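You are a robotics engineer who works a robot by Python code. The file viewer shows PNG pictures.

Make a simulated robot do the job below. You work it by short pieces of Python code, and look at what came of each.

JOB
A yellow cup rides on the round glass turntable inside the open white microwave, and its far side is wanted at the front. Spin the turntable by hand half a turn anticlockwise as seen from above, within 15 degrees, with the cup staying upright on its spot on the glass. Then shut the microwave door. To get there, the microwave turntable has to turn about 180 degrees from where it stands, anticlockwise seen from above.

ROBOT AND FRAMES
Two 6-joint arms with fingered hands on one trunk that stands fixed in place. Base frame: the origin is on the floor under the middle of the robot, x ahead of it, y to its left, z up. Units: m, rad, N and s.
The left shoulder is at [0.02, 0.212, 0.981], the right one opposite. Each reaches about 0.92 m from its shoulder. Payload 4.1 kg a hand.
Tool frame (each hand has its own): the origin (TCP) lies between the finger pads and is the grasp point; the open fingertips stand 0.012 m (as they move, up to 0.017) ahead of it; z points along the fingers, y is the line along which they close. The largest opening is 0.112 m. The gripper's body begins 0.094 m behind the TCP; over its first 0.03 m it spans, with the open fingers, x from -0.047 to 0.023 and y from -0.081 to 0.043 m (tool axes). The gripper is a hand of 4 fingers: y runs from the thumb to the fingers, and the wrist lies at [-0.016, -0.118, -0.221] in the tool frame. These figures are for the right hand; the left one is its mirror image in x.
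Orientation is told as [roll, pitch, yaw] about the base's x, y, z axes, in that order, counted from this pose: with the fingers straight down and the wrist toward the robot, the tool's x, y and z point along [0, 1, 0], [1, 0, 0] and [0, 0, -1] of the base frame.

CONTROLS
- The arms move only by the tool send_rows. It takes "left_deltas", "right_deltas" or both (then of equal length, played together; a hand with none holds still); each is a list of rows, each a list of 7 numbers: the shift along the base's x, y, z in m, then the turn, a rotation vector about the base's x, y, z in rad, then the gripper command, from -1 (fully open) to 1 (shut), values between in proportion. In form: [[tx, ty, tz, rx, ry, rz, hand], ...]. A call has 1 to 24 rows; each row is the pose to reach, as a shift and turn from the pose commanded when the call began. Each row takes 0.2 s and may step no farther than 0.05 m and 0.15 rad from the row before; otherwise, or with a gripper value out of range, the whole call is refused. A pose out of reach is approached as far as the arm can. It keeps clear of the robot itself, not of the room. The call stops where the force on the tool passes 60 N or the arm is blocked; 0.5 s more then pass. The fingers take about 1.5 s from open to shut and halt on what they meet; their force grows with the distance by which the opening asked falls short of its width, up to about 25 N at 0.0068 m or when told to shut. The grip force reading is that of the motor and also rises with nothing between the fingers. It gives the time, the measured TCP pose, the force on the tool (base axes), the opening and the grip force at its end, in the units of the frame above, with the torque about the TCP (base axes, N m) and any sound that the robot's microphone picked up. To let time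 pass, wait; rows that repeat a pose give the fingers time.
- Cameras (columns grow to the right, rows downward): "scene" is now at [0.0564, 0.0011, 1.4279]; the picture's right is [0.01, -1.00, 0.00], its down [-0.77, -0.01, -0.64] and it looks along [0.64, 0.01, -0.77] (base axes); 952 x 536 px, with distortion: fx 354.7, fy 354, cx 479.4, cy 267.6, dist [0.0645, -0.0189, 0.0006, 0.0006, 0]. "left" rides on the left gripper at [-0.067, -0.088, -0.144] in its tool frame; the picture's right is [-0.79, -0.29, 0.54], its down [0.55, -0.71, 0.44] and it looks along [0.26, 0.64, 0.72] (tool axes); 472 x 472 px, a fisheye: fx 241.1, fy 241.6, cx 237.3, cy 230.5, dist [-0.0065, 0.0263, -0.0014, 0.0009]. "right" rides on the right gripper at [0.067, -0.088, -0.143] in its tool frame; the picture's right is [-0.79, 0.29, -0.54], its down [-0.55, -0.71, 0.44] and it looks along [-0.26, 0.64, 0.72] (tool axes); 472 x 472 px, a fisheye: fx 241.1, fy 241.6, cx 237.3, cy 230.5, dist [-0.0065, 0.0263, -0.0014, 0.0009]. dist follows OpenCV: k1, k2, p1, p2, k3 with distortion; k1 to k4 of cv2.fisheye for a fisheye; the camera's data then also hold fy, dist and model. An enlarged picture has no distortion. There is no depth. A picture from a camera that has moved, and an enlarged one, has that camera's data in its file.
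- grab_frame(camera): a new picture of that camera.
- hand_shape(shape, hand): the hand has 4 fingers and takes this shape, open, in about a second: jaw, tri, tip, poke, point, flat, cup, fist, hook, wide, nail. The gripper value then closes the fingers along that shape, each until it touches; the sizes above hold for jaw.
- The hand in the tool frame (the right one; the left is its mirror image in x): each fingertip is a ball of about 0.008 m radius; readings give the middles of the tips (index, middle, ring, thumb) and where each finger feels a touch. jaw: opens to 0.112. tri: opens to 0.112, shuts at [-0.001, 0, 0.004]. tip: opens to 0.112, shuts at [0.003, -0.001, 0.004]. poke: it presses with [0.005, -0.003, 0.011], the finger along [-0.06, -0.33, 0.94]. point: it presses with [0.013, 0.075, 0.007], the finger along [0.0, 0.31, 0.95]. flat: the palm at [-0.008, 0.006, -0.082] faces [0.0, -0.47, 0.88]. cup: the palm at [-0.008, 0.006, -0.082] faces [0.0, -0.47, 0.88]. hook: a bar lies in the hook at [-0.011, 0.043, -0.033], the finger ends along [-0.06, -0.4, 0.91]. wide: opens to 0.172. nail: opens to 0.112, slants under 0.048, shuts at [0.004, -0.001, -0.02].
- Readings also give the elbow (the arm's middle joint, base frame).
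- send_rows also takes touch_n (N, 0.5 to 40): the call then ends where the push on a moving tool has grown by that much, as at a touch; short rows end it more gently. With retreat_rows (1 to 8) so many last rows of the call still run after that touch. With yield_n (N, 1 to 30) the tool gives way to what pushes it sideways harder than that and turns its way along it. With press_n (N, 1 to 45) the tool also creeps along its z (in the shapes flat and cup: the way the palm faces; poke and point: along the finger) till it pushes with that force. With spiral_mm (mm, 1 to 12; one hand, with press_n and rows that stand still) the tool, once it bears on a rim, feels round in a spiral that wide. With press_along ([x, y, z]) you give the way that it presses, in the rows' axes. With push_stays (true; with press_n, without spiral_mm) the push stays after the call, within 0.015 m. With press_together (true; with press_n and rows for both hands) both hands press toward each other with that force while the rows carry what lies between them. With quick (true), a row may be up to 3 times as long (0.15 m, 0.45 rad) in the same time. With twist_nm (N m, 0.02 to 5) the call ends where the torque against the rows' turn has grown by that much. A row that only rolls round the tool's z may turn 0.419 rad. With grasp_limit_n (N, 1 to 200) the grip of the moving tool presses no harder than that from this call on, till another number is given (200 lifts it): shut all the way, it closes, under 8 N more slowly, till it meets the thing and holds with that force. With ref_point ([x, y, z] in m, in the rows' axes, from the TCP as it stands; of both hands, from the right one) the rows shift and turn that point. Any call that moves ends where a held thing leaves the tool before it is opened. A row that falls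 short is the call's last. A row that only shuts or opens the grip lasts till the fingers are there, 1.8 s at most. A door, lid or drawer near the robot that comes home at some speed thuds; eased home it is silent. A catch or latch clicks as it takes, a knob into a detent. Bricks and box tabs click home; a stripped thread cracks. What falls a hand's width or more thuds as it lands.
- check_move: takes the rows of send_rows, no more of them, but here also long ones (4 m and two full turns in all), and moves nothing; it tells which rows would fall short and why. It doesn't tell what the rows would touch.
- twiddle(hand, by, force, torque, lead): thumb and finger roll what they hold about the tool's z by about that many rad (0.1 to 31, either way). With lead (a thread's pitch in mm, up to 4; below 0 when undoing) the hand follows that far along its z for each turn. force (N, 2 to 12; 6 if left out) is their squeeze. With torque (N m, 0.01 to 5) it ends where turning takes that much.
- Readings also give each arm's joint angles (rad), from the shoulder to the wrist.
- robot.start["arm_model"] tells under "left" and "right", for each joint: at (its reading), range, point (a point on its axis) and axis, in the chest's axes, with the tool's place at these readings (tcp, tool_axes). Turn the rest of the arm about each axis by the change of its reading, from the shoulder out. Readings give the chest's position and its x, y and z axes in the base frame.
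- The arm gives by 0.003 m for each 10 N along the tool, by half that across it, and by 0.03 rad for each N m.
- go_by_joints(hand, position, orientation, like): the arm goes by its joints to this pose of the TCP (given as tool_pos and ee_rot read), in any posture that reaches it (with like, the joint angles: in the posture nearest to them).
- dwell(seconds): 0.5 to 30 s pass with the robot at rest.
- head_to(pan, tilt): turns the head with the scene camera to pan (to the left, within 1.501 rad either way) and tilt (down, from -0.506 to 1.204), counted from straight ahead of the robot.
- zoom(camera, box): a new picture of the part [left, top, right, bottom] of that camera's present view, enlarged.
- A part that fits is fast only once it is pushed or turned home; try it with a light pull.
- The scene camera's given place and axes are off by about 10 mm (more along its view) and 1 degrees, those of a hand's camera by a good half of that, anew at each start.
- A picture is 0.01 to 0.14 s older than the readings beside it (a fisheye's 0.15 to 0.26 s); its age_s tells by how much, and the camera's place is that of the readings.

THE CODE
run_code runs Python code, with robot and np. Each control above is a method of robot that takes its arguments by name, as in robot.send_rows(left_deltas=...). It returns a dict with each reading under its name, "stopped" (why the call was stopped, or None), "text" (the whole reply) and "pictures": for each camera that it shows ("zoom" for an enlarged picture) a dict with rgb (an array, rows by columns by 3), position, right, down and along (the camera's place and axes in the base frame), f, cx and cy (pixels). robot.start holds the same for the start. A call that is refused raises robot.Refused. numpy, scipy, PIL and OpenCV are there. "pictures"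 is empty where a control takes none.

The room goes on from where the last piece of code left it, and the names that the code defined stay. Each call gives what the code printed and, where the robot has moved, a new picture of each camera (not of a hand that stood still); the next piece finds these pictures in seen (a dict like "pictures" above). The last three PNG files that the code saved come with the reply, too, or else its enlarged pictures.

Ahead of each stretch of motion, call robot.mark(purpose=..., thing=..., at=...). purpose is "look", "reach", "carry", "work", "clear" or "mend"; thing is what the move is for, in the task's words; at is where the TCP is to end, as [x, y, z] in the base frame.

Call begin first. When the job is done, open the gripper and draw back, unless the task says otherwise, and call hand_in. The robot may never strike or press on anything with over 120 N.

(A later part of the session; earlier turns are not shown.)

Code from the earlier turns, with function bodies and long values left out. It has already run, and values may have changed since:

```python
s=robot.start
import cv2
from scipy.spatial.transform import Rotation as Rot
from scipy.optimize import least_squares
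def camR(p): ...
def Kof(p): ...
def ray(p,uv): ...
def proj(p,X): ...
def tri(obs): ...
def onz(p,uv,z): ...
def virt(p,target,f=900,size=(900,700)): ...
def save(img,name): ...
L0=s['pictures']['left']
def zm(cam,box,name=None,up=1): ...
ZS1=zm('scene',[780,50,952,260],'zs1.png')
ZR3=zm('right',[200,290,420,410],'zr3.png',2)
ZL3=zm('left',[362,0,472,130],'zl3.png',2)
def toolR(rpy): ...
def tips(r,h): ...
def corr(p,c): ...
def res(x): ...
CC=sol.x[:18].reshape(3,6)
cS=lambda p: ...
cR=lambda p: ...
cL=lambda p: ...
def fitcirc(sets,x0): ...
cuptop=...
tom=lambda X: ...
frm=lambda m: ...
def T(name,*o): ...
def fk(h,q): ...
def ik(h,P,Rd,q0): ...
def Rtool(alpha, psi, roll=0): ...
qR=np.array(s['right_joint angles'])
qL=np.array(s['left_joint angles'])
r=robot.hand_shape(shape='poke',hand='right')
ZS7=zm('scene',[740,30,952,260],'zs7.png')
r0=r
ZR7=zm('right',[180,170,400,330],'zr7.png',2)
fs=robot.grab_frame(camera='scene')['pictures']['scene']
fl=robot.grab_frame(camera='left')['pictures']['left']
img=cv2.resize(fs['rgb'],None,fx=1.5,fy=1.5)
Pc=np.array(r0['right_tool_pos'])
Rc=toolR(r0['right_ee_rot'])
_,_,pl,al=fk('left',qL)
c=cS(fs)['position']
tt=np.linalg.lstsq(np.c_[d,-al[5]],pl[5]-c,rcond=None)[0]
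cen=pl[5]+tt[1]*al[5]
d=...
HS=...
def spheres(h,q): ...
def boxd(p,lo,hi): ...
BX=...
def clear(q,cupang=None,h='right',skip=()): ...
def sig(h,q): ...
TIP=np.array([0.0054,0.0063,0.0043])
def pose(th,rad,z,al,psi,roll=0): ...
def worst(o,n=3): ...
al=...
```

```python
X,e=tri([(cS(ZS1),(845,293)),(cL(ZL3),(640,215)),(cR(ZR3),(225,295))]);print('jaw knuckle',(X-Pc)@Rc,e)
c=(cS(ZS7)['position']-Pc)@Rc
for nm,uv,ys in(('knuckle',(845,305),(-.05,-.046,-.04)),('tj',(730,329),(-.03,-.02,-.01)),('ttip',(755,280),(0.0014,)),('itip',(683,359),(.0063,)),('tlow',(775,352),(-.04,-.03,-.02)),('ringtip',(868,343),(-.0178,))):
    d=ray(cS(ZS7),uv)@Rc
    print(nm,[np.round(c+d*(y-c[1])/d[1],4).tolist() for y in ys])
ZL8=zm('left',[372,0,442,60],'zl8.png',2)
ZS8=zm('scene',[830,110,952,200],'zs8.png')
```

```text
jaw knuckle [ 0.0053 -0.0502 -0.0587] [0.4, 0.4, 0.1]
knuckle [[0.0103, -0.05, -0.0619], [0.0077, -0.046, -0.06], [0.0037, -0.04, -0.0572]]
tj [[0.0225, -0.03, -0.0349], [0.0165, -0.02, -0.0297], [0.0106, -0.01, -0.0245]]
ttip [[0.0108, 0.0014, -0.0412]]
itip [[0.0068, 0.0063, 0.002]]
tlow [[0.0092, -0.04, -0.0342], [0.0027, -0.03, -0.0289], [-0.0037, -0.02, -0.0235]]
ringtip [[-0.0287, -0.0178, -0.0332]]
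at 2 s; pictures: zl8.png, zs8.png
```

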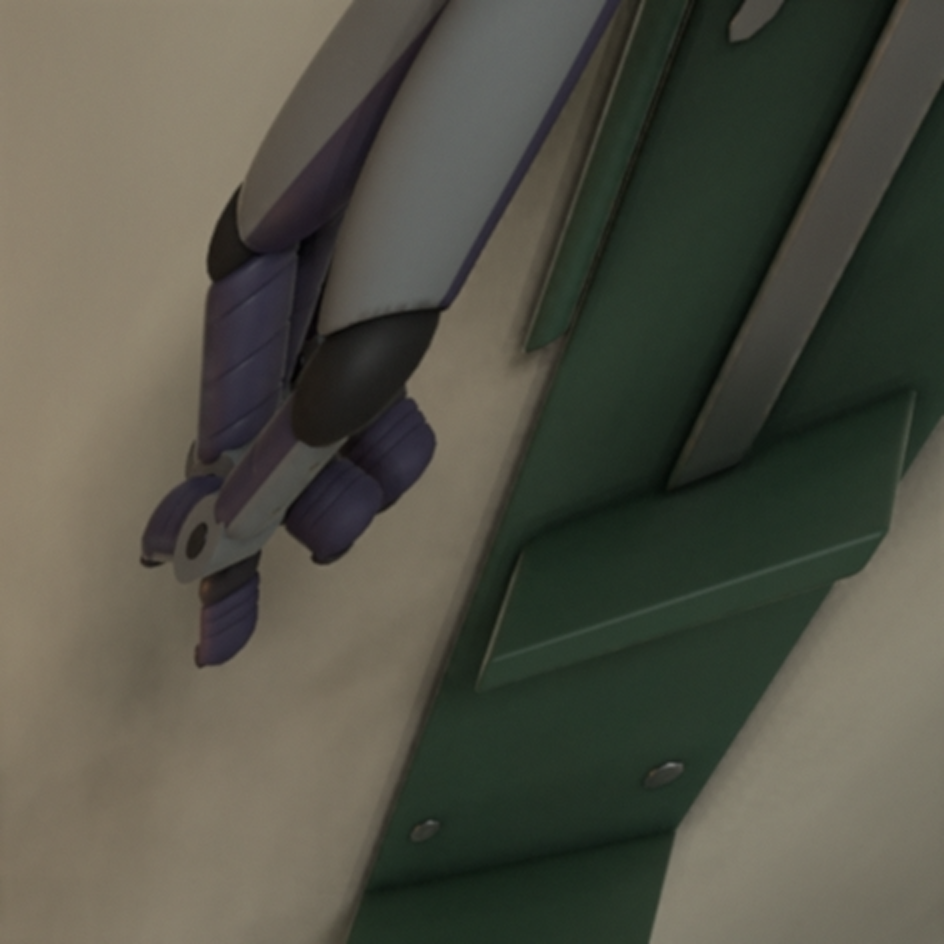

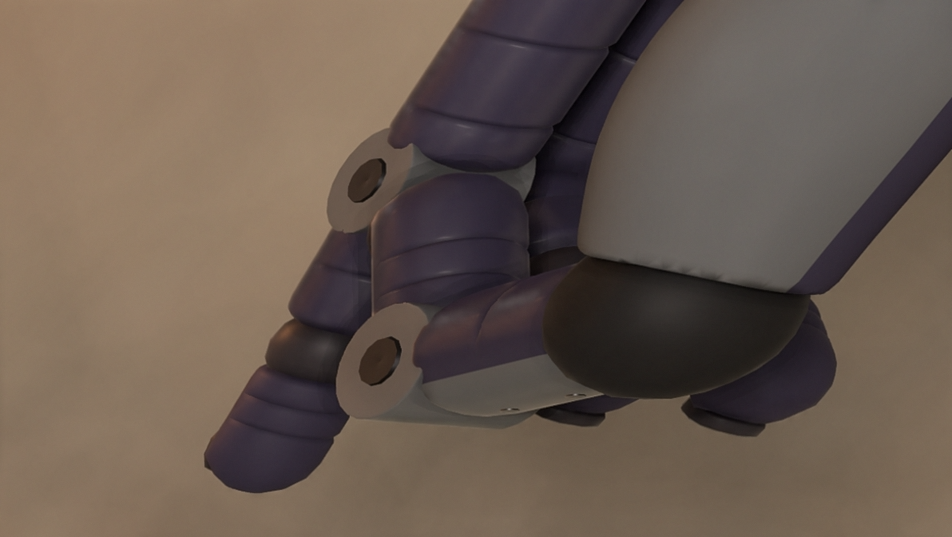

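```python
HS[10]=[0.008,-0.046,-0.06,0.015];HS[11]=[0.012,-0.023,-0.033,0.010]
def spheres(h,q):
    P,Rm,pts,ax=fk(h,q);H=HS.copy()
    if h=='left':H[:,0]*=-1
    o=[np.r_[P+Rm@a[:3],a[3]] for a in H]
    fe=pts[5]+(.0625 if h=='right' else -.0625)*ax[5]
    o+=[np.r_[pts[6],.042],np.r_[pts[5],.045],np.r_[fe,.046]]
    for t in np.linspace(0,1,6)[:-1]: o.append(np.r_[pts[4]+(fe-pts[4])*t,.048])
    for t in np.linspace(0.2,1,6): o.append(np.r_[pts[1]+(pts[3]-pts[1])*t,.055])
    return np.array(o)
import time;t0=time.time()
def best(th,rad,cupang,als=(55,),psis=range(-20,41,5),rolls=(-15,0,15)):
    out=[]
    for al in als:
      for ro in rolls:
        q0=[-.2,.6,0,1.7,-.3,-.6,0]
        for psi in psis:
            P,Rm=pose(th,rad,.968,al,psi,ro);q,e=ik('right',P,Rm,q0)
            if e>1e-3: continue
            o=clear(q,cupang);g=o.pop('glass');o.pop('floor')
            out.append((min(v[0] for v in o.values()),al,psi,ro,round(sig('right',q),3),np.round(q[4:],2).tolist(),worst(o,2),round(g[0]*1000)))
    out.sort(key=lambda a:-a[0]);return out[0]
for rad in(.09,.105,.12):
    for th0 in (60,70,80,90):
        print(rad,th0,best(th0,rad,5)[1:],'|',best(th0+180,rad,185)[1:])
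print(time.time()-t0)
```

```text
0.09 60 (55, -5, 15, np.float64(-0.005), [2.05, 0.01, -2.14], 'cup:-3(7) left:-2(17)', 2) | (55, 0, 0, np.float64(-0.045), [-0.35, -0.31, -0.08], 'cup:17(2) right:26(14)', 5)
0.09 70 (55, 15, -15, np.float64(-0.03), [-0.22, -0.19, -0.42], 'cup:9(7) left:19(17)', 3) | (55, -5, 0, np.float64(-0.032), [0.02, -0.24, -0.39], 'cup:20(3) right:26(7)', 5)
0.09 80 (55, 20, -15, np.float64(-0.04), [-0.59, -0.28, -0.12], 'cup:20(7) door1:32(17)', 3) | (55, -5, 0, np.float64(-0.026), [0.02, -0.19, -0.39], 'right:22(7) cup:26(3)', 5)
0.09 90 (55, 20, -15, np.float64(-0.045), [-0.51, -0.31, -0.2], 'door1:31(17) cup:34(7)', 3) | (55, -5, 0, np.float64(-0.018), [0.05, -0.13, -0.42], 'right:20(7) cup:23(13)', 5)
0.105 60 (55, 15, -15, np.float64(-0.022), [-0.27, -0.13, -0.37], 'cup:3(7) left:13(17)', 3) | (55, -15, 0, np.float64(-0.029), [0.65, -0.32, -0.94], 'cup:23(3) right:23(7)', 5)
0.105 70 (55, 20, -15, np.float64(-0.035), [-0.64, -0.24, -0.06], 'cup:15(7) left:22(17)', 3) | (55, -20, 0, np.float64(-0.029), [0.96, -0.33, -1.22], 'right:18(7) cup:26(3)', 5)
0.105 80 (55, 25, -15, np.float64(-0.04), [-0.89, -0.33, 0.12], 'cup:27(7) left:34(3)', 3) | (55, -5, -15, np.float64(-0.01), [0.59, -0.15, -1.2], 'right:16(7) cup:17(3)', 3)
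0.105 90 (55, 35, -15, np.float64(-0.044), [-1.38, -0.49, 0.47], 'cup:36(7) left:38(2)', 3) | (55, 0, -15, np.float64(-0.022), [-0.05, -0.15, -0.6], 'right:13(7) cup:24(13)', 3)
0.12 60 (55, 20, -15, np.float64(-0.027), [-0.81, -0.2, 0.12], 'cup:12(7) left:17(17)', 3) | (55, -10, -15, np.float64(-0.032), [0.59, -0.33, -1.15], 'right:17(7) cup:18(3)', 3)
0.12 70 (55, 25, -15, np.float64(-0.034), [-1.0, -0.3, 0.25], 'cup:24(7) left:25(3)', 3) | (55, -20, -15, np.float64(-0.037), [1.05, -0.42, -1.55], 'right:13(7) cup:18(3)', 3)
0.12 80 (55, 25, 0, np.float64(-0.037), [-1.24, -0.39, 0.68], 'cup:29(7) left:35(2)', 5) | (55, -20, -15, np.float64(-0.032), [1.19, -0.37, -1.71], 'right:7(7) top:11(20)', 3)
0.12 90 (55, 20, 15, np.float64(-0.044), [-1.08, -0.42, 0.79], 'door1:37(17) left:37(0)', 2) | (55, -15, -15, np.float64(-0.018), [1.41, -0.22, -1.98], 'right:3(7) top:5(20)', 3)
46.028656244277954
at 2 s; pictures: none, as the robot has not moved
```

```python
AL=57;RAD=.12
psif=lambda th:np.interp(th,[100,135,180,235],[25,16,7,-2])
def poseuv(u,v,z,al,psi,roll=0):
    Rm=Rtool(al,psi,roll);return frm([u,v,z])-Rm@TIP,Rm
def rpy(Rm): return Rot.from_matrix(Rm@toolR([0,0,0]).T).as_euler('xyz')
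Ppre,Rpre=poseuv(-.225,.045,1.01,AL,18)
qpre,e=ik('right',Ppre,Rpre,[-.2,.6,0,1.7,-.3,-.6,0]);print(qpre,e,Ppre,rpy(Rpre))
for t in np.linspace(0,1,11):
    q=qR+(qpre-qR)*t;print(round(t,1),tom(fk('right',q)[0]),round(sig('right',q),3),worst(clear(q,5)))
q=qpre
P1,R1=pose(105,RAD,.985,AL,psif(105))
for t in np.linspace(0,1,6):
    P=Ppre+(P1-Ppre)*t;Rm=Rot.from_rotvec(Rot.from_matrix(R1@Rpre.T).as_rotvec()*t).as_matrix()@Rpre
    q,e=ik('right',P,Rm,q);print('in',np.round(q,2),round(sig('right',q),3),worst(clear(q,5),4))
for th in range(105,231,15):
    P,Rm=pose(th,RAD,.968,AL,psif(th));q,e=ik('right',P,Rm,q);print(th,np.round(q,2),round(sig('right',q),3),worst(clear(q,th-100),5))
for th in range(170,236,15):
    P,Rm=pose(th,RAD,.968,AL,psif(th));q,e=ik('right',P,Rm,q);print(th,np.round(q,2),round(sig('right',q),3),worst(clear(q,th-45),5))
```

```text
[-0.0834  0.2664  0.      2.2473 -0.6824 -0.4929  0.1039] 5.218692384479174e-11 [ 0.5575 -0.153   1.0102] [ 0.     -0.576   0.5782]
0.0 [-0.4857 -0.1642  1.1967] 0.091 shelf2:77(5) wall:109(5) shelf:145(0)
0.1 [-0.442  -0.1561  1.1792] 0.085 shelf2:109(13) wall:120(5) shelf:150(7)
0.2 [-0.4015 -0.1441  1.1602] 0.076 shelf2:132(14) wall:135(5) shelf:166(7)
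0.3 [-0.3646 -0.1285  1.14  ] 0.064 panel:142(2) shelf2:149(15) wall:153(5)
0.4 [-0.3318 -0.1096  1.1192] 0.049 panel:123(5) knob:127(7) top:131(2)
0.5 [-0.3034 -0.0881  1.0983] 0.033 panel:105(5) top:108(2) knob:110(7)
0.6 [-0.2796 -0.0644  1.0777] 0.015 top:93(2) panel:99(7) knob:111(7)
0.7 [-0.2605 -0.0392  1.0582] -0.003 top:84(4) panel:106(7) right:113(7)
0.8 [-0.2462 -0.0134  1.0401] -0.021 top:81(5) door2:116(17) panel:122(7)
0.9 [-0.2363  0.0125  1.024 ] -0.039 top:85(5) door2:105(17) glass:107(7)
1.0 [-0.2306  0.0375  1.0102] -0.056 glass:92(7) floor:92(7) top:94(5)
in [-0.08  0.27  0.    2.25 -0.68 -0.49  0.1 ] -0.056 glass:92(7) floor:92(7) top:94(5) door2:95(17)
in [-0.12  0.37  0.    2.13 -0.68 -0.47  0.12] -0.056 glass:64(7) floor:72(7) top:76(5) door2:85(17)
in [-0.15  0.46  0.    2.01 -0.7  -0.44  0.15] -0.054 glass:49(7) floor:59(11) top:65(13) door1:72(17)
in [-0.17  0.56  0.    1.88 -0.76 -0.41  0.22] -0.051 glass:38(8) floor:49(11) door1:53(17) top:55(13)
in [-0.18  0.67  0.    1.73 -0.86 -0.38  0.32] -0.047 glass:28(11) door1:43(17) floor:44(11) left:50(2)
in [-0.19  0.77  0.    1.57 -1.01 -0.35  0.47] -0.041 glass:23(11) door1:32(17) left:36(2) floor:39(11)
105 [-0.18  0.79  0.    1.58 -0.95 -0.38  0.4 ] -0.044 glass:6(11) floor:22(11) door1:32(17) left:36(2) top:61(19)
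120 [-0.21  0.71  0.    1.71 -0.65 -0.38  0.15] -0.05 glass:6(11) floor:22(11) door1:31(17) left:47(2) door2:58(17)
135 [-0.21  0.65  0.    1.8  -0.45 -0.4  -0.02] -0.055 glass:6(11) floor:22(11) door1:37(17) door2:52(17) left:65(2)
150 [-0.18  0.59  0.    1.87 -0.36 -0.42 -0.09] -0.057 glass:9(11) floor:22(11) door1:52(17) door2:64(17) top:82(13)
165 [-0.14  0.56  0.    1.9  -0.32 -0.43 -0.13] -0.058 glass:11(8) floor:22(11) door1:71(17) door2:82(17) top:85(13)
180 [-0.1   0.55  0.    1.9  -0.31 -0.43 -0.14] -0.058 glass:11(8) floor:22(11) top:87(13) door1:93(17) right:101(13)
195 [-0.06  0.55  0.    1.85 -0.33 -0.41 -0.12] -0.055 glass:11(11) floor:22(11) right:74(13) panel:82(13) top:86(13)
210 [-0.02  0.58  0.    1.78 -0.34 -0.37 -0.11] -0.052 glass:9(11) floor:22(11) right:46(13) panel:56(13) top:83(13)
225 [-0.01  0.63  0.    1.67 -0.33 -0.32 -0.1 ] -0.046 glass:6(11) floor:22(11) right:22(13) panel:33(14) knob:65(14)
170 [-0.13  0.55  0.    1.9  -0.32 -0.43 -0.14] -0.058 glass:11(8) floor:22(11) cup:43(0) door1:79(17) top:86(13)
185 [-0.09  0.55  0.    1.89 -0.31 -0.42 -0.14] -0.057 glass:12(8) floor:22(11) cup:43(0) top:87(13) right:92(13)
200 [-0.05  0.56  0.    1.83 -0.33 -0.4  -0.12] -0.054 glass:10(11) floor:22(11) cup:42(1) right:64(13) panel:73(13)
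215 [-0.02  0.59  0.    1.75 -0.34 -0.36 -0.1 ] -0.05 glass:8(11) floor:22(11) right:38(13) cup:40(2) panel:48(14)
230 [-0.    0.65  0.    1.63 -0.32 -0.3  -0.11] -0.044 glass:6(11) right:16(5) floor:22(11) panel:27(14) cup:35(2)
at 2 s; pictures: none, as the robot has not moved
```

```python
robot.mark(purpose='reach',thing='glass turntable',at=Ppre.round(3).tolist())
r=robot.go_by_joints(hand='right',position=Ppre.tolist(),orientation=rpy(Rpre).tolist(),like=qpre.tolist())
def show(r,h='right'):
    print('stopped',r['stopped'],'t',r['time_s'])
    P=np.array(r[h+'_tool_pos']);Rm=toolR(r[h+'_ee_rot'])
    print(h,P,r[h+'_ee_rot'],'q',r[h+'_joint angles'],'F',r[h+'_contact_force'],'Tq',r[h+'_torque'])
    print('tips(m)',tom(tips(r,h)).round(4).tolist())
    for l in r['text'].split('\n'):
        if not l.startswith(('left_','right_','chest','head','time_s')) or 'touch' in l: print(l)
show(r)
ZR9=zm('right',[40,40,330,330],'zr9.png',2)
ZS9=zm('scene',[460,40,720,240],'zs9.png')
```

```text
stopped None t 4.3
right [ 0.5581 -0.1535  1.0091] [-0.005, -0.572, 0.584] q [-0.084, 0.267, 0.0, 2.244, -0.688, -0.489, 0.105] F [1.4, -0.9, -0.3] Tq [0.02, -0.01, 0.0]
tips(m) [[-0.2296, 0.0428, 1.0052], [-0.2565, 0.0168, 1.0305], [-0.2609, -0.0018, 1.0356], [-0.2582, 0.0352, 1.0448]]
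at 4 s; pictures: scene, right, zr9.png, zs9.png
```

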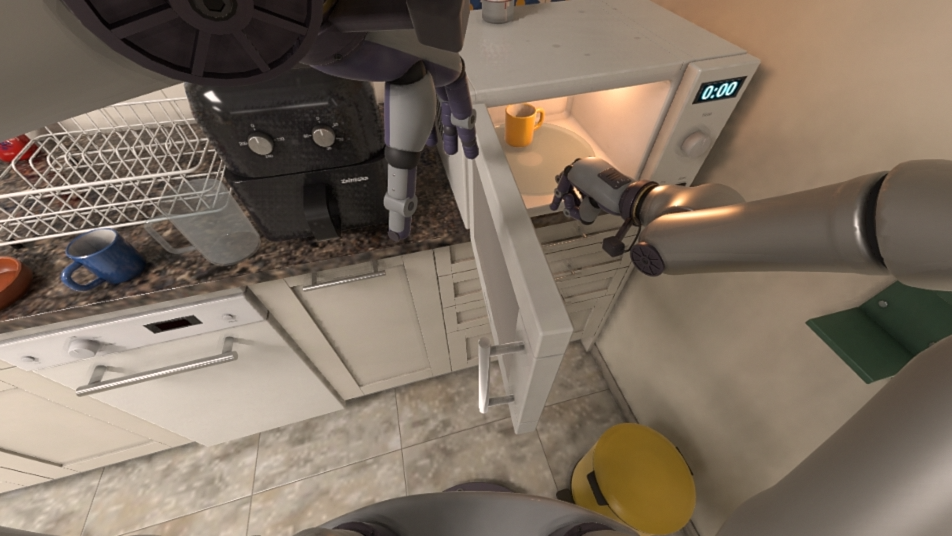

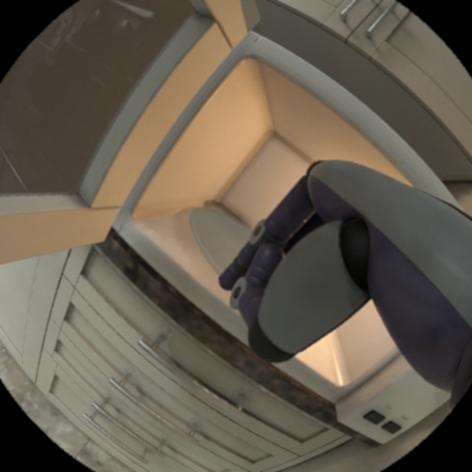

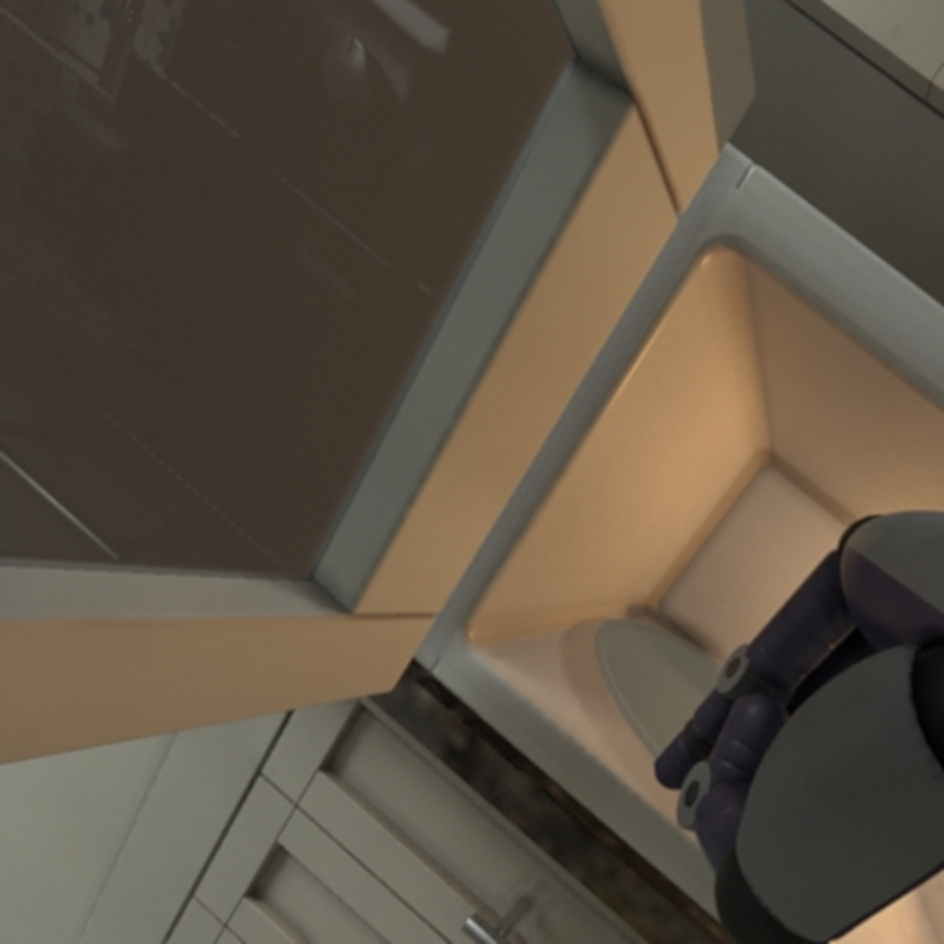

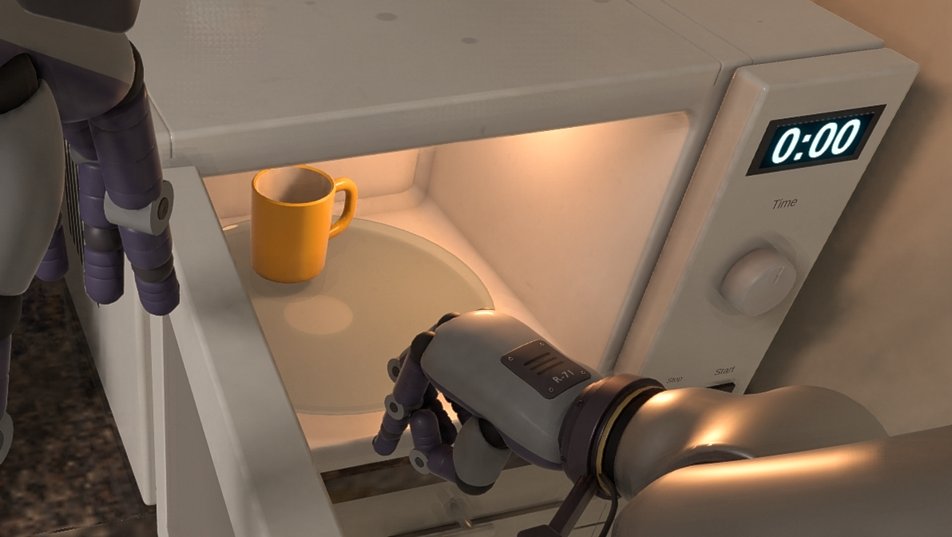

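```python
print(r['right_fingertips'])
Pc1=np.array(r['right_tool_pos']);Rc1=toolR(r['right_ee_rot'])
Rc0=toolR(s['right_ee_rot'])
def cRn(p,Rnow):
    D=Rnow@Rc0.T;return corr(p,np.r_[D@CC[1,:3],D@CC[1,3:]])
print('tip in scene',proj(cS(ZS9),tips(r,'right')[0]),'in right',proj(cRn(ZR9,Rc1),tips(r,'right')[0]))
for nm,o in dict(knuckle=[(cS(ZS9),(476,478)),(cRn(ZR9,Rc1),(785,880))],tj=[(cS(ZS9),(419,462)),(cRn(ZR9,Rc1),(693,794))],ij=[(cS(ZS9),(393,408)),(cRn(ZR9,Rc1),(733,668))],tip=[(cS(ZS9),(383,446)),(cRn(ZR9,Rc1),(672,770))]).items():
    X,e=tri(o);print(nm,(X-Pc1)@Rc1,e)
def draw(p,name,cup=None,extra=()):
    img=p['rgb'].copy()
    def pl(Pm,col):
        uv=proj(p,frm(Pm));ok=((frm(Pm)-p['position'])@p['along'])>0.01
        for a,b,o1,o2 in zip(uv[:-1],uv[1:],ok[:-1],ok[1:]):
            if o1 and o2 and np.abs([a,b]).max()<5000: cv2.line(img,tuple(int(round(x)) for x in a),tuple(int(round(x)) for x in b),col,1,cv2.LINE_AA)
    a=np.linspace(0,2*np.pi,90)
    pl(np.c_[.15*np.cos(a),.15*np.sin(a),a*0+.9653],(0,255,0))
    c=np.array([[-.167,-.165,.951],[-.167,.165,.951],[-.167,.165,1.175],[-.167,-.165,1.175],[-.167,-.165,.951]])
    pl(np.concatenate([np.linspace(c[i],c[i+1],20) for i in range(4)]),(0,255,255))
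    if cup is not None:
        t=np.radians(cup);pl(np.c_[.0666*np.cos(t)+.0353*np.cos(a),.0666*np.sin(t)+.0353*np.sin(a),a*0+1.0387],(255,0,255))
    for e in extra: pl(e,(255,0,0))
    save(img,name)
draw(cRn(ZR9,Rc1),'a.png',5.4)
ZR10=zm('right',[200,200,440,440],None,2);draw(cRn(ZR10,Rc1),'b.png',5.4)
```

```text
[[0.0055, -0.0001, 0.0045], [-0.011, -0.0148, -0.0349], [-0.0273, -0.0205, -0.0446], [0.007, -0.0035, -0.0448]]
tip in scene [382.3405 445.3087] in right [677.9809 771.5889]
knuckle [ 0.0093 -0.05   -0.0691] [0.3, 0.3]
tj [ 0.0138 -0.024  -0.0321] [1.0, 1.0]
ij [ 0.0188  0.0134 -0.0419] [0.8, 0.8]
tip [ 0.0079 -0.0014  0.0023] [0.9, 0.9]
at 4 s; pictures: a.png, b.png
```

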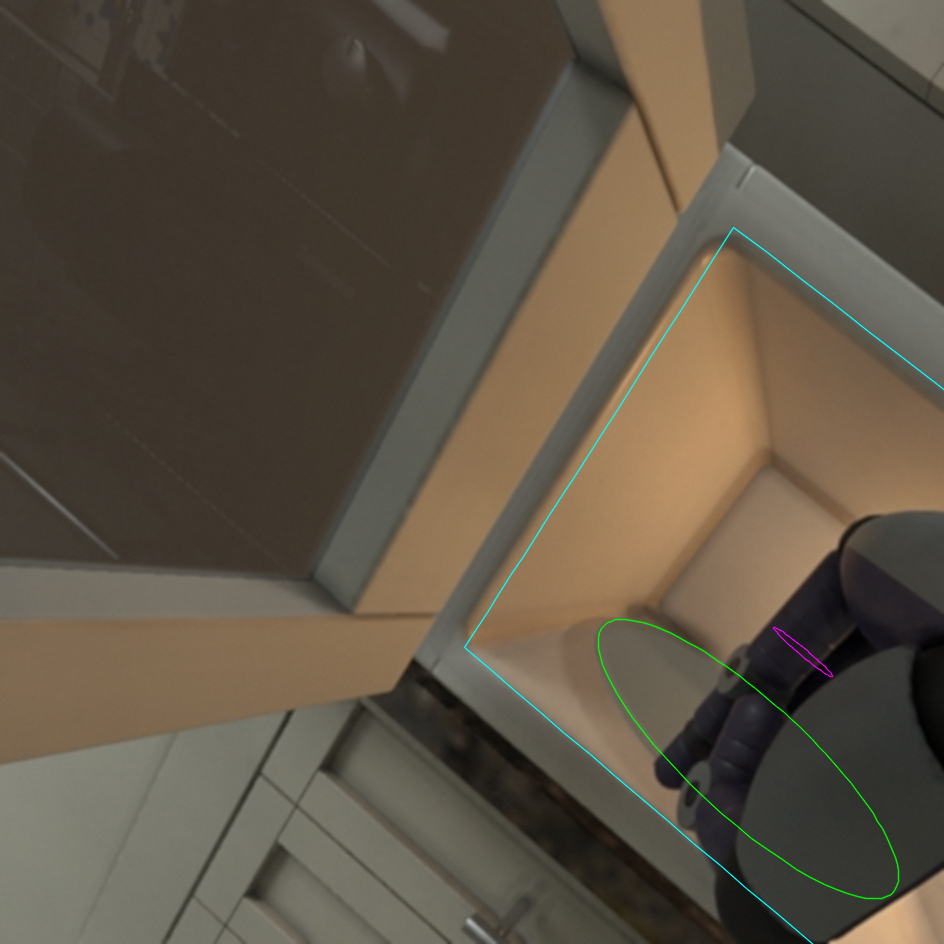

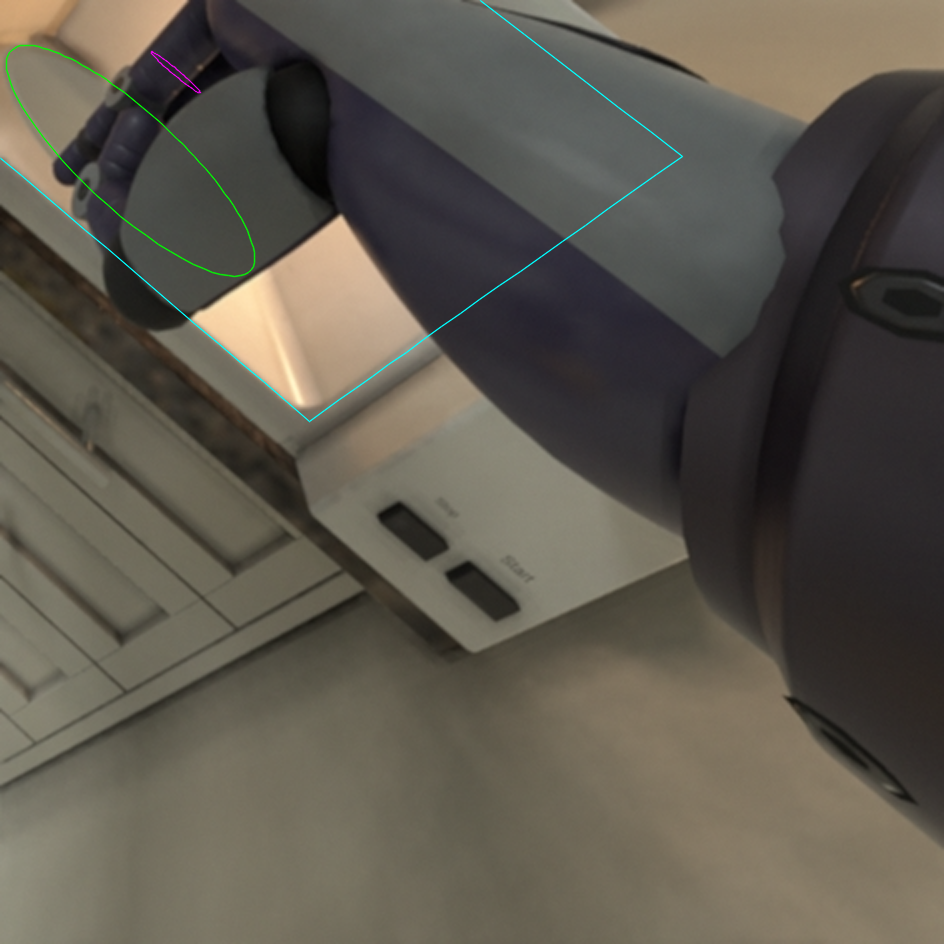

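```python
TIP=np.array([0.0055,-0.0001,0.0045]);HS[0,:3]=TIP;HS[1]=[0.008,0.012,-0.035,0.012];HS[2]=[0.01,0.024,-0.062,0.013];HS[10]=[0.009,-0.047,-0.067,0.015]
CMD={'right':(Ppre.copy(),Rpre.copy()),'left':(np.array(s['left_tool_pos']),toolR(s['left_ee_rot']))}
def rows(h,poses,g=-1):
    P0,Rm0=CMD[h];gs=np.broadcast_to(g,len(poses))
    return [[*map(float,P-P0),*map(float,Rot.from_matrix(Rm@Rm0.T).as_rotvec()),float(gg)] for (P,Rm),gg in zip(poses,gs)]
ease=lambda t:t*t*(3-2*t)
def slerp(Ra,Rb,t): return Rot.from_rotvec(Rot.from_matrix(Rb@Ra.T).as_rotvec()*t).as_matrix()@Ra
def sim(h,poses,q,cup=None,skip=(),n=4):
    for i,(P,Rm) in enumerate(poses):
        q,e=ik(h,P,Rm,q);c=cup[i] if np.ndim(cup) else cup
        print(i,np.round(q,2),f'e{e*1000:.0f}',round(sig(h,q),3),worst(clear(q,c,h,skip),n))
    return q
P1,R1=pose(105,RAD,.977,AL,psif(105))
ps=[]
for t in ease(np.linspace(0,1,10)[1:]):
    P=Ppre+(P1-Ppre)*t;P[2]=Ppre[2]+(P1[2]-Ppre[2])*t**2.5
    ps.append((P,slerp(Rpre,R1,t)))
sim('right',ps,np.array(r['right_joint angles']),5)
rw=rows('right',ps);print(robot.check_move(right_deltas=rw)['text'])
robot.mark(purpose='reach',thing='glass turntable',at=(P1-[0,0,.009]).round(3).tolist())
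r=robot.send_rows(right_deltas=rw);CMD['right']=ps[-1];show(r)
if r['stopped'] is None:
    r=robot.send_rows(right_deltas=[[0,0,-.003*k,0,0,0,-1] for k in range(1,8)],touch_n=2.5);show(r)
```

```text
0 [-0.09  0.28  0.    2.23 -0.68 -0.49  0.11] e0 -0.056 glass:87(7) floor:89(7) top:89(5) door2:93(17)
1 [-0.11  0.33  0.    2.17 -0.68 -0.47  0.12] e0 -0.055 glass:75(7) top:78(5) floor:81(7) door2:88(17)
2 [-0.13  0.39  0.    2.09 -0.69 -0.45  0.14] e0 -0.054 glass:62(7) top:68(5) floor:74(7) door2:81(17)
3 [-0.16  0.47  0.    1.99 -0.72 -0.42  0.18] e0 -0.052 glass:55(8) top:56(13) floor:63(11) door1:68(17)
4 [-0.17  0.55  0.    1.87 -0.78 -0.4   0.24] e0 -0.05 glass:45(8) top:48(13) door1:53(17) floor:57(11)
5 [-0.18  0.64  0.    1.76 -0.84 -0.38  0.31] e0 -0.047 glass:34(11) door1:44(17) floor:50(11) top:53(13)
6 [-0.19  0.71  0.    1.66 -0.92 -0.36  0.38] e0 -0.044 glass:27(11) door1:37(17) floor:43(11) left:46(3)
7 [-0.19  0.77  0.    1.58 -0.98 -0.36  0.44] e0 -0.042 glass:21(11) door1:32(17) floor:37(11) left:40(3)
8 [-0.19  0.79  0.    1.55 -1.01 -0.35  0.47] e0 -0.041 glass:19(11) door1:30(17) floor:35(11) left:37(3)
every row is in reach
right fingertips at the last pose, as now bent (base frame): [[0.729, -0.025, 0.978], [0.714, -0.059, 1.002], [0.715, -0.078, 1.007], [0.706, -0.043, 1.017]]
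stopped None t 6.5
right [ 0.7336 -0.0326  0.9813] [0.003, -0.579, 0.675] q [-0.183, 0.794, 0.0, 1.548, -1.018, -0.356, 0.482] F [0.2, 0.6, -0.1] Tq [-0.03, -0.02, 0.01]
tips(m) [[-0.0292, 0.1138, 0.9775], [-0.0535, 0.0851, 1.0024], [-0.0562, 0.0661, 1.0073], [-0.057, 0.1031, 1.0169]]
right joints allow a turn about the tool's z of: [0.0, -0.873]
stopped stopped in row 6 (right hand): the force on the tool changed by as much as was asked; the commanded pose now lies on the row's line, as far along as the tool got t 8.2
right [ 0.731  -0.0296  0.9724] [0.002, -0.579, 0.674] q [-0.182, 0.805, 0.0, 1.559, -0.97, -0.368, 0.431] F [0.4, -0.4, 1.1] Tq [-0.03, -0.03, -0.02]
tips(m) [[-0.0309, 0.1174, 0.9686], [-0.0553, 0.0887, 0.9935], [-0.058, 0.0697, 0.9985], [-0.0588, 0.1068, 1.008]]
right_touch: [[0.0066, -0.003, 0.0092], -, -, -]
right joints allow a turn about the tool's z of: [0.0, -0.873]
stopped in row 6 (right hand): the force on the tool changed by as much as was asked; the commanded pose now lies on the row's line, as far along as the tool got
at 8 s; pictures: scene, right
```

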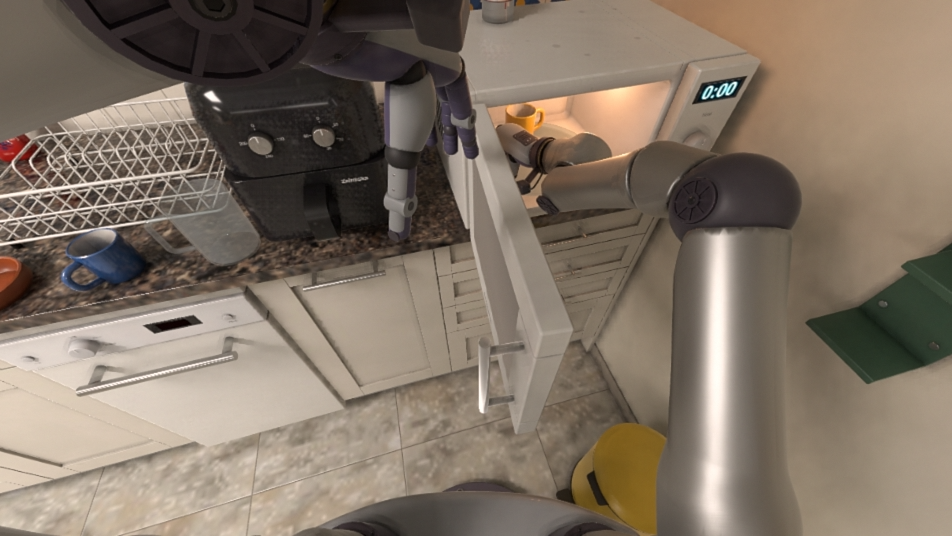

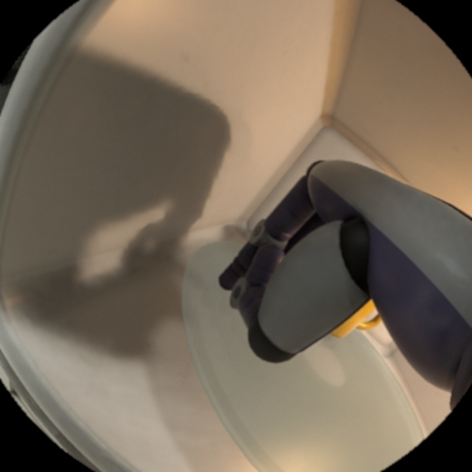

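```python
Pm=np.array(r['right_tool_pos'])
CMD['right']=(np.r_[P1[:2],Pm[2]],R1)
zc=(CMD['right'][0]+R1@TIP)[2];print(zc)
ths=np.r_[105,105,105+115*ease(np.linspace(0,1,22)[1:])]
ps=[pose(t,RAD,zc,AL,psif(t)) for t in ths]
rw=rows('right',ps);print(robot.check_move(right_deltas=rw)['text'])
robot.mark(purpose='work',thing='glass turntable',at=ps[-1][0].round(3).tolist())
r=robot.send_rows(right_deltas=rw,press_n=4,press_along=[0,0,-1]);show(r)
ZS11=zm('scene',[490,80,690,215],'zs11.png')
```

```text
0.9685715185407441
every row is in reach
right fingertips at the last pose, as now bent (base frame): [[0.721, -0.227, 0.967], [0.693, -0.253, 0.992], [0.687, -0.271, 0.997], [0.693, -0.234, 1.007]]
stopped None t 13.3
right [ 0.7211 -0.2312  0.9711] [0.004, -0.577, 0.275] q [-0.012, 0.62, 0.0, 1.686, -0.36, -0.332, -0.077] F [-0.2, 0.1, 3.9] Tq [0.06, -0.01, 0.01]
tips(m) [[-0.0911, -0.0745, 0.9682], [-0.1243, -0.0921, 0.9922], [-0.1342, -0.1086, 0.9972], [-0.1205, -0.0741, 1.0068]]
right_touch: [[0.006, -0.0045, 0.0088], -, -, -]
right joints allow a turn about the tool's z of: [0.0, 0.0]
at 13 s; pictures: scene, right, zs11.png
```

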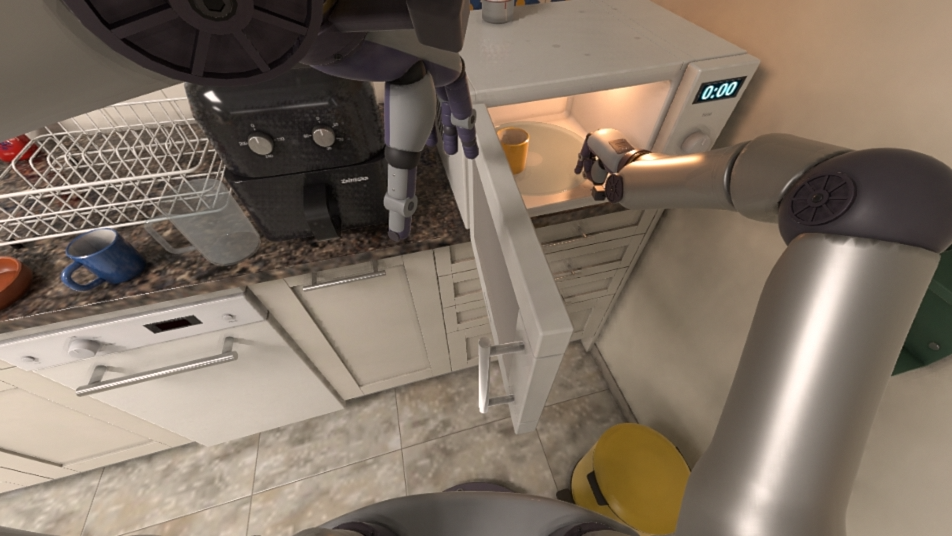

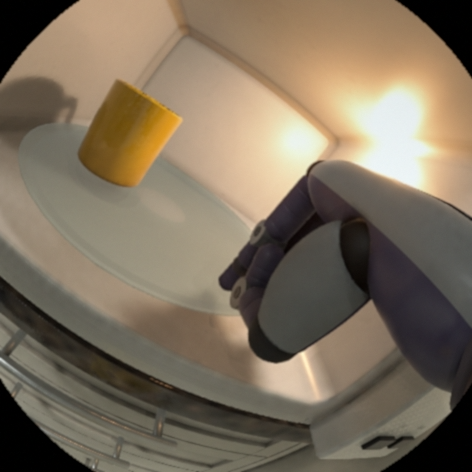

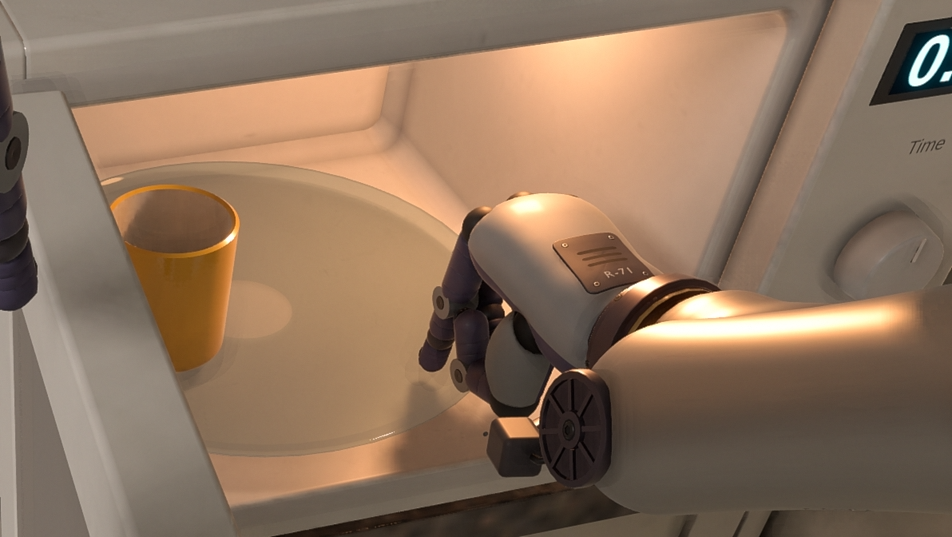

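```python
def cupfit(p,uvs,z=1.0387,R=.0353):
    P=tom(onz(p,uvs,z))
    so=least_squares(lambda c:np.hypot(P[:,0]-c[0],P[:,1]-c[1])-R,P[:,:2].mean(0));c=so.x
    return c,round(np.degrees(np.arctan2(c[1],c[0]))%360,1),round(np.hypot(*c),4),np.round(so.fun*1000,1)
print('start',cupfit(*cuptop[0]))
print('now',cupfit(cS(ZS11),[(113,203),(135,189),(165,184),(205,190),(232,208),(239,224),(228,243),(200,255),(170,258),(135,250)]))
```

```text
start (array([0.0651, 0.0064]), np.float64(5.6), np.float64(0.0654), array([ 0. ,  1.5, -1.4,  1. ,  0.3, -0.1,  0.6, -0.4]))
now (array([-0.0335,  0.0592]), np.float64(119.5), np.float64(0.068), array([-0.5,  0.7,  1. ,  0.6, -0.6, -0. ,  0.3,  0.4,  1. ,  0.1]))
at 13 s; pictures: none, as the robot has not moved
```

```python
Pm=np.array(r['right_tool_pos']);CMD['right']=(np.r_[ps[-1][0][:2],Pm[2]-.001],ps[-1][1])
psi2=lambda th:np.interp(th,[160,232],[8,-7])
tt=[0,.06,.25,.5,.75,.94,1];zz=[.975,.982,.986,.987,.985,.980,.976]
back=[pose(220+(164-220)*t,RAD+.002*t,z,AL,psif(220)+(psi2(164)-psif(220))*t) for t,z in zip(tt,zz)]
q=sim('right',back,np.array(r['right_joint angles']),119.5)
th2=np.r_[164,164,164+67*ease(np.linspace(0,1,14)[1:])]
sim('right',[pose(t,RAD+.002,.9685,AL,psi2(t)) for t in th2],q,th2-44.5,skip=('floor',))
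rw=rows('right',back);print(robot.check_move(right_deltas=rw)['text'])
robot.mark(purpose='reach',thing='glass turntable',at=(back[-1][0]-[0,0,.0075]).round(3).tolist())
r=robot.send_rows(right_deltas=rw);CMD['right']=back[-1];show(r)
if r['stopped'] is None:
    r=robot.send_rows(right_deltas=[[0,0,-.003*k,0,0,0,-1] for k in range(1,7)],touch_n=2.5);show(r)
ZS12=zm('scene',[490,80,690,215],'zs12.png')
```

```text
0 [-0.02  0.61  0.    1.68 -0.34 -0.31 -0.09] e0 -0.044 glass:17(11) right:29(13) floor:33(11) panel:39(14)
1 [-0.03  0.59  0.    1.7  -0.34 -0.3  -0.09] e0 -0.043 glass:24(11) right:34(13) floor:40(11) panel:45(14)
2 [-0.06  0.55  0.    1.76 -0.31 -0.32 -0.12] e0 -0.044 glass:28(11) floor:44(11) right:53(13) top:62(13)
3 [-0.1   0.52  0.    1.82 -0.25 -0.34 -0.17] e0 -0.047 glass:30(11) floor:45(11) top:63(13) cup:75(0)
4 [-0.15  0.52  0.    1.85 -0.19 -0.36 -0.22] e0 -0.049 glass:29(11) floor:43(11) cup:60(0) top:66(13)
5 [-0.18  0.54  0.    1.86 -0.15 -0.37 -0.25] e0 -0.05 glass:24(11) floor:38(11) cup:48(0) door1:65(17)
6 [-0.19  0.55  0.    1.86 -0.14 -0.38 -0.26] e0 -0.052 glass:20(11) floor:34(11) cup:44(0) door1:59(17)
0 [-0.18  0.56  0.    1.87 -0.14 -0.4  -0.26] e0 -0.055 glass:13(11) cup:44(0) door1:59(17) door2:70(17)
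1 [-0.18  0.56  0.    1.87 -0.14 -0.4  -0.26] e0 -0.055 glass:13(11) cup:44(0) door1:59(17) door2:70(17)
2 [-0.18  0.56  0.    1.87 -0.14 -0.4  -0.26] e0 -0.055 glass:13(11) cup:44(0) door1:61(17) door2:72(17)
3 [-0.17  0.56  0.    1.87 -0.13 -0.4  -0.26] e0 -0.055 glass:14(11) cup:44(0) door1:65(17) door2:76(17)
4 [-0.16  0.55  0.    1.87 -0.13 -0.4  -0.27] e0 -0.054 glass:14(11) cup:44(0) door1:72(17) top:82(13)
5 [-0.14  0.55  0.    1.86 -0.12 -0.4  -0.28] e0 -0.054 glass:14(11) cup:44(0) door1:81(17) top:82(13)
6 [-0.12  0.55  0.    1.85 -0.11 -0.39 -0.29] e0 -0.053 glass:13(11) cup:44(0) top:82(13) door1:91(17)
7 [-0.1   0.55  0.    1.82 -0.1  -0.38 -0.3 ] e0 -0.051 glass:13(11) cup:44(0) right:78(5) top:81(13)
8 [-0.08  0.56  0.    1.78 -0.08 -0.36 -0.31] e0 -0.049 glass:12(11) cup:44(0) right:63(5) panel:76(13)
9 [-0.07  0.58  0.    1.74 -0.05 -0.34 -0.33] e0 -0.046 glass:11(11) cup:44(1) right:50(5) panel:64(13)
10 [-0.06  0.6   0.    1.68 -0.01 -0.31 -0.36] e0 -0.042 glass:11(11) right:38(7) cup:42(2) panel:53(13)
11 [-0.05  0.62  0.    1.63  0.03 -0.29 -0.4 ] e0 -0.038 glass:10(11) right:28(7) cup:40(2) panel:45(13)
12 [-0.05  0.64  0.    1.58  0.08 -0.26 -0.44] e0 -0.034 glass:10(11) right:21(7) cup:38(2) panel:39(13)
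13 [-0.05  0.65  0.    1.54  0.12 -0.25 -0.48] e0 -0.031 glass:10(11) right:17(7) panel:36(13) cup:37(2)
14 [-0.05  0.66  0.    1.53  0.14 -0.24 -0.49] e0 -0.03 glass:10(11) right:15(7) panel:34(13) cup:37(2)
every row is in reach
right fingertips at the last pose, as now bent (base frame): [[0.667, -0.127, 0.976], [0.643, -0.155, 0.999], [0.639, -0.174, 1.005], [0.64, -0.137, 1.014]]
stopped None t 15.0
right [ 0.6676 -0.1339  0.9781] [-0.004, -0.578, 0.388] q [-0.187, 0.55, 0.0, 1.862, -0.136, -0.387, -0.264] F [0.5, 0.1, -0.1] Tq [0.0, 0.0, 0.01]
tips(m) [[-0.1173, 0.0334, 0.9748], [-0.1492, 0.0126, 0.9993], [-0.1572, -0.0048, 1.0043], [-0.1473, 0.031, 1.0137]]
right joints allow a turn about the tool's z of: [2.793, -1.92]
stopped stopped in row 5 (right hand): the force on the tool changed by as much as was asked; the commanded pose now lies on the row's line, as far along as the tool got t 16.5
right [ 0.6685 -0.1335  0.9717] [-0.002, -0.578, 0.388] q [-0.182, 0.564, 0.0, 1.868, -0.141, -0.407, -0.262] F [-0.7, 0.4, 2.4] Tq [0.03, 0.01, -0.04]
tips(m) [[-0.1163, 0.0336, 0.9684], [-0.1482, 0.0127, 0.9929], [-0.1562, -0.0048, 0.9979], [-0.1464, 0.031, 1.0073]]
right_touch: [[0.006, -0.0035, 0.0088], -, -, -]
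right joints allow a turn about the tool's z of: [2.793, -1.92]
stopped in row 5 (right hand): the force on the tool changed by as much as was asked; the commanded pose now lies on the row's line, as far along as the tool got
at 16 s; pictures: scene, right, zs12.png
```

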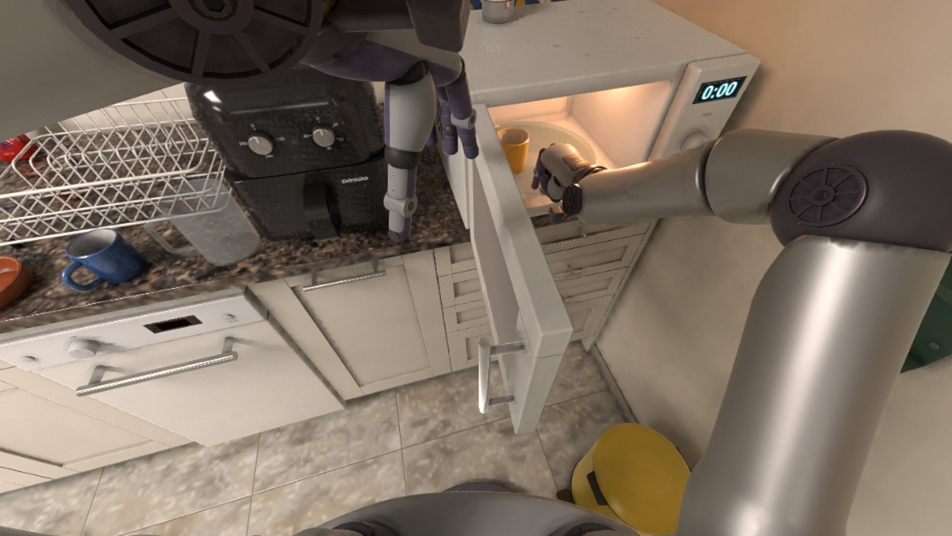

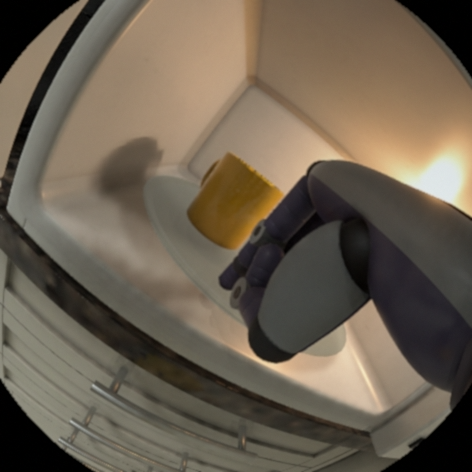

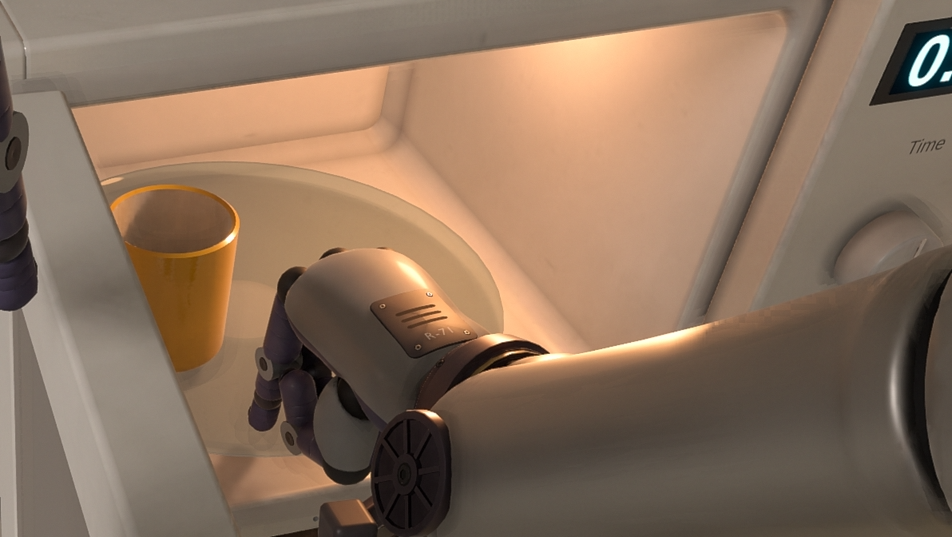

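```python
Pm=np.array(r['right_tool_pos']);CMD['right']=(np.r_[back[-1][0][:2],Pm[2]-.0005],back[-1][1])
zc=(CMD['right'][0]+back[-1][1]@TIP)[2]
th2=np.r_[164,164+66*ease(np.linspace(0,1,14)[1:])]
ps=[pose(t,RAD+.002,zc,AL,psi2(t)) for t in th2]
rw=rows('right',ps);print(robot.check_move(right_deltas=rw)['text'])
robot.mark(purpose='work',thing='glass turntable',at=ps[-1][0].round(3).tolist())
r=robot.send_rows(right_deltas=rw,press_n=4,press_along=[0,0,-1]);show(r)
ZS13=zm('scene',[490,80,690,215],'zs13.png')
```

```text
every row is in reach
right fingertips at the last pose, as now bent (base frame): [[0.739, -0.239, 0.967], [0.708, -0.261, 0.992], [0.7, -0.278, 0.997], [0.71, -0.243, 1.007]]
stopped None t 19.8
right [ 0.7377 -0.2462  0.971 ] [0.004, -0.576, 0.15] q [-0.044, 0.653, 0.0, 1.541, 0.096, -0.244, -0.454] F [-0.4, 0.9, 3.8] Tq [0.01, 0.01, -0.01]
tips(m) [[-0.0787, -0.0935, 0.9678], [-0.1134, -0.107, 0.9922], [-0.1252, -0.1221, 0.9971], [-0.1073, -0.0896, 1.0067]]
right_touch: [[0.0059, -0.0038, 0.0083], -, -, -]
right joints allow a turn about the tool's z of: [0.0, 0.0]
at 20 s; pictures: scene, right, zs13.png
```

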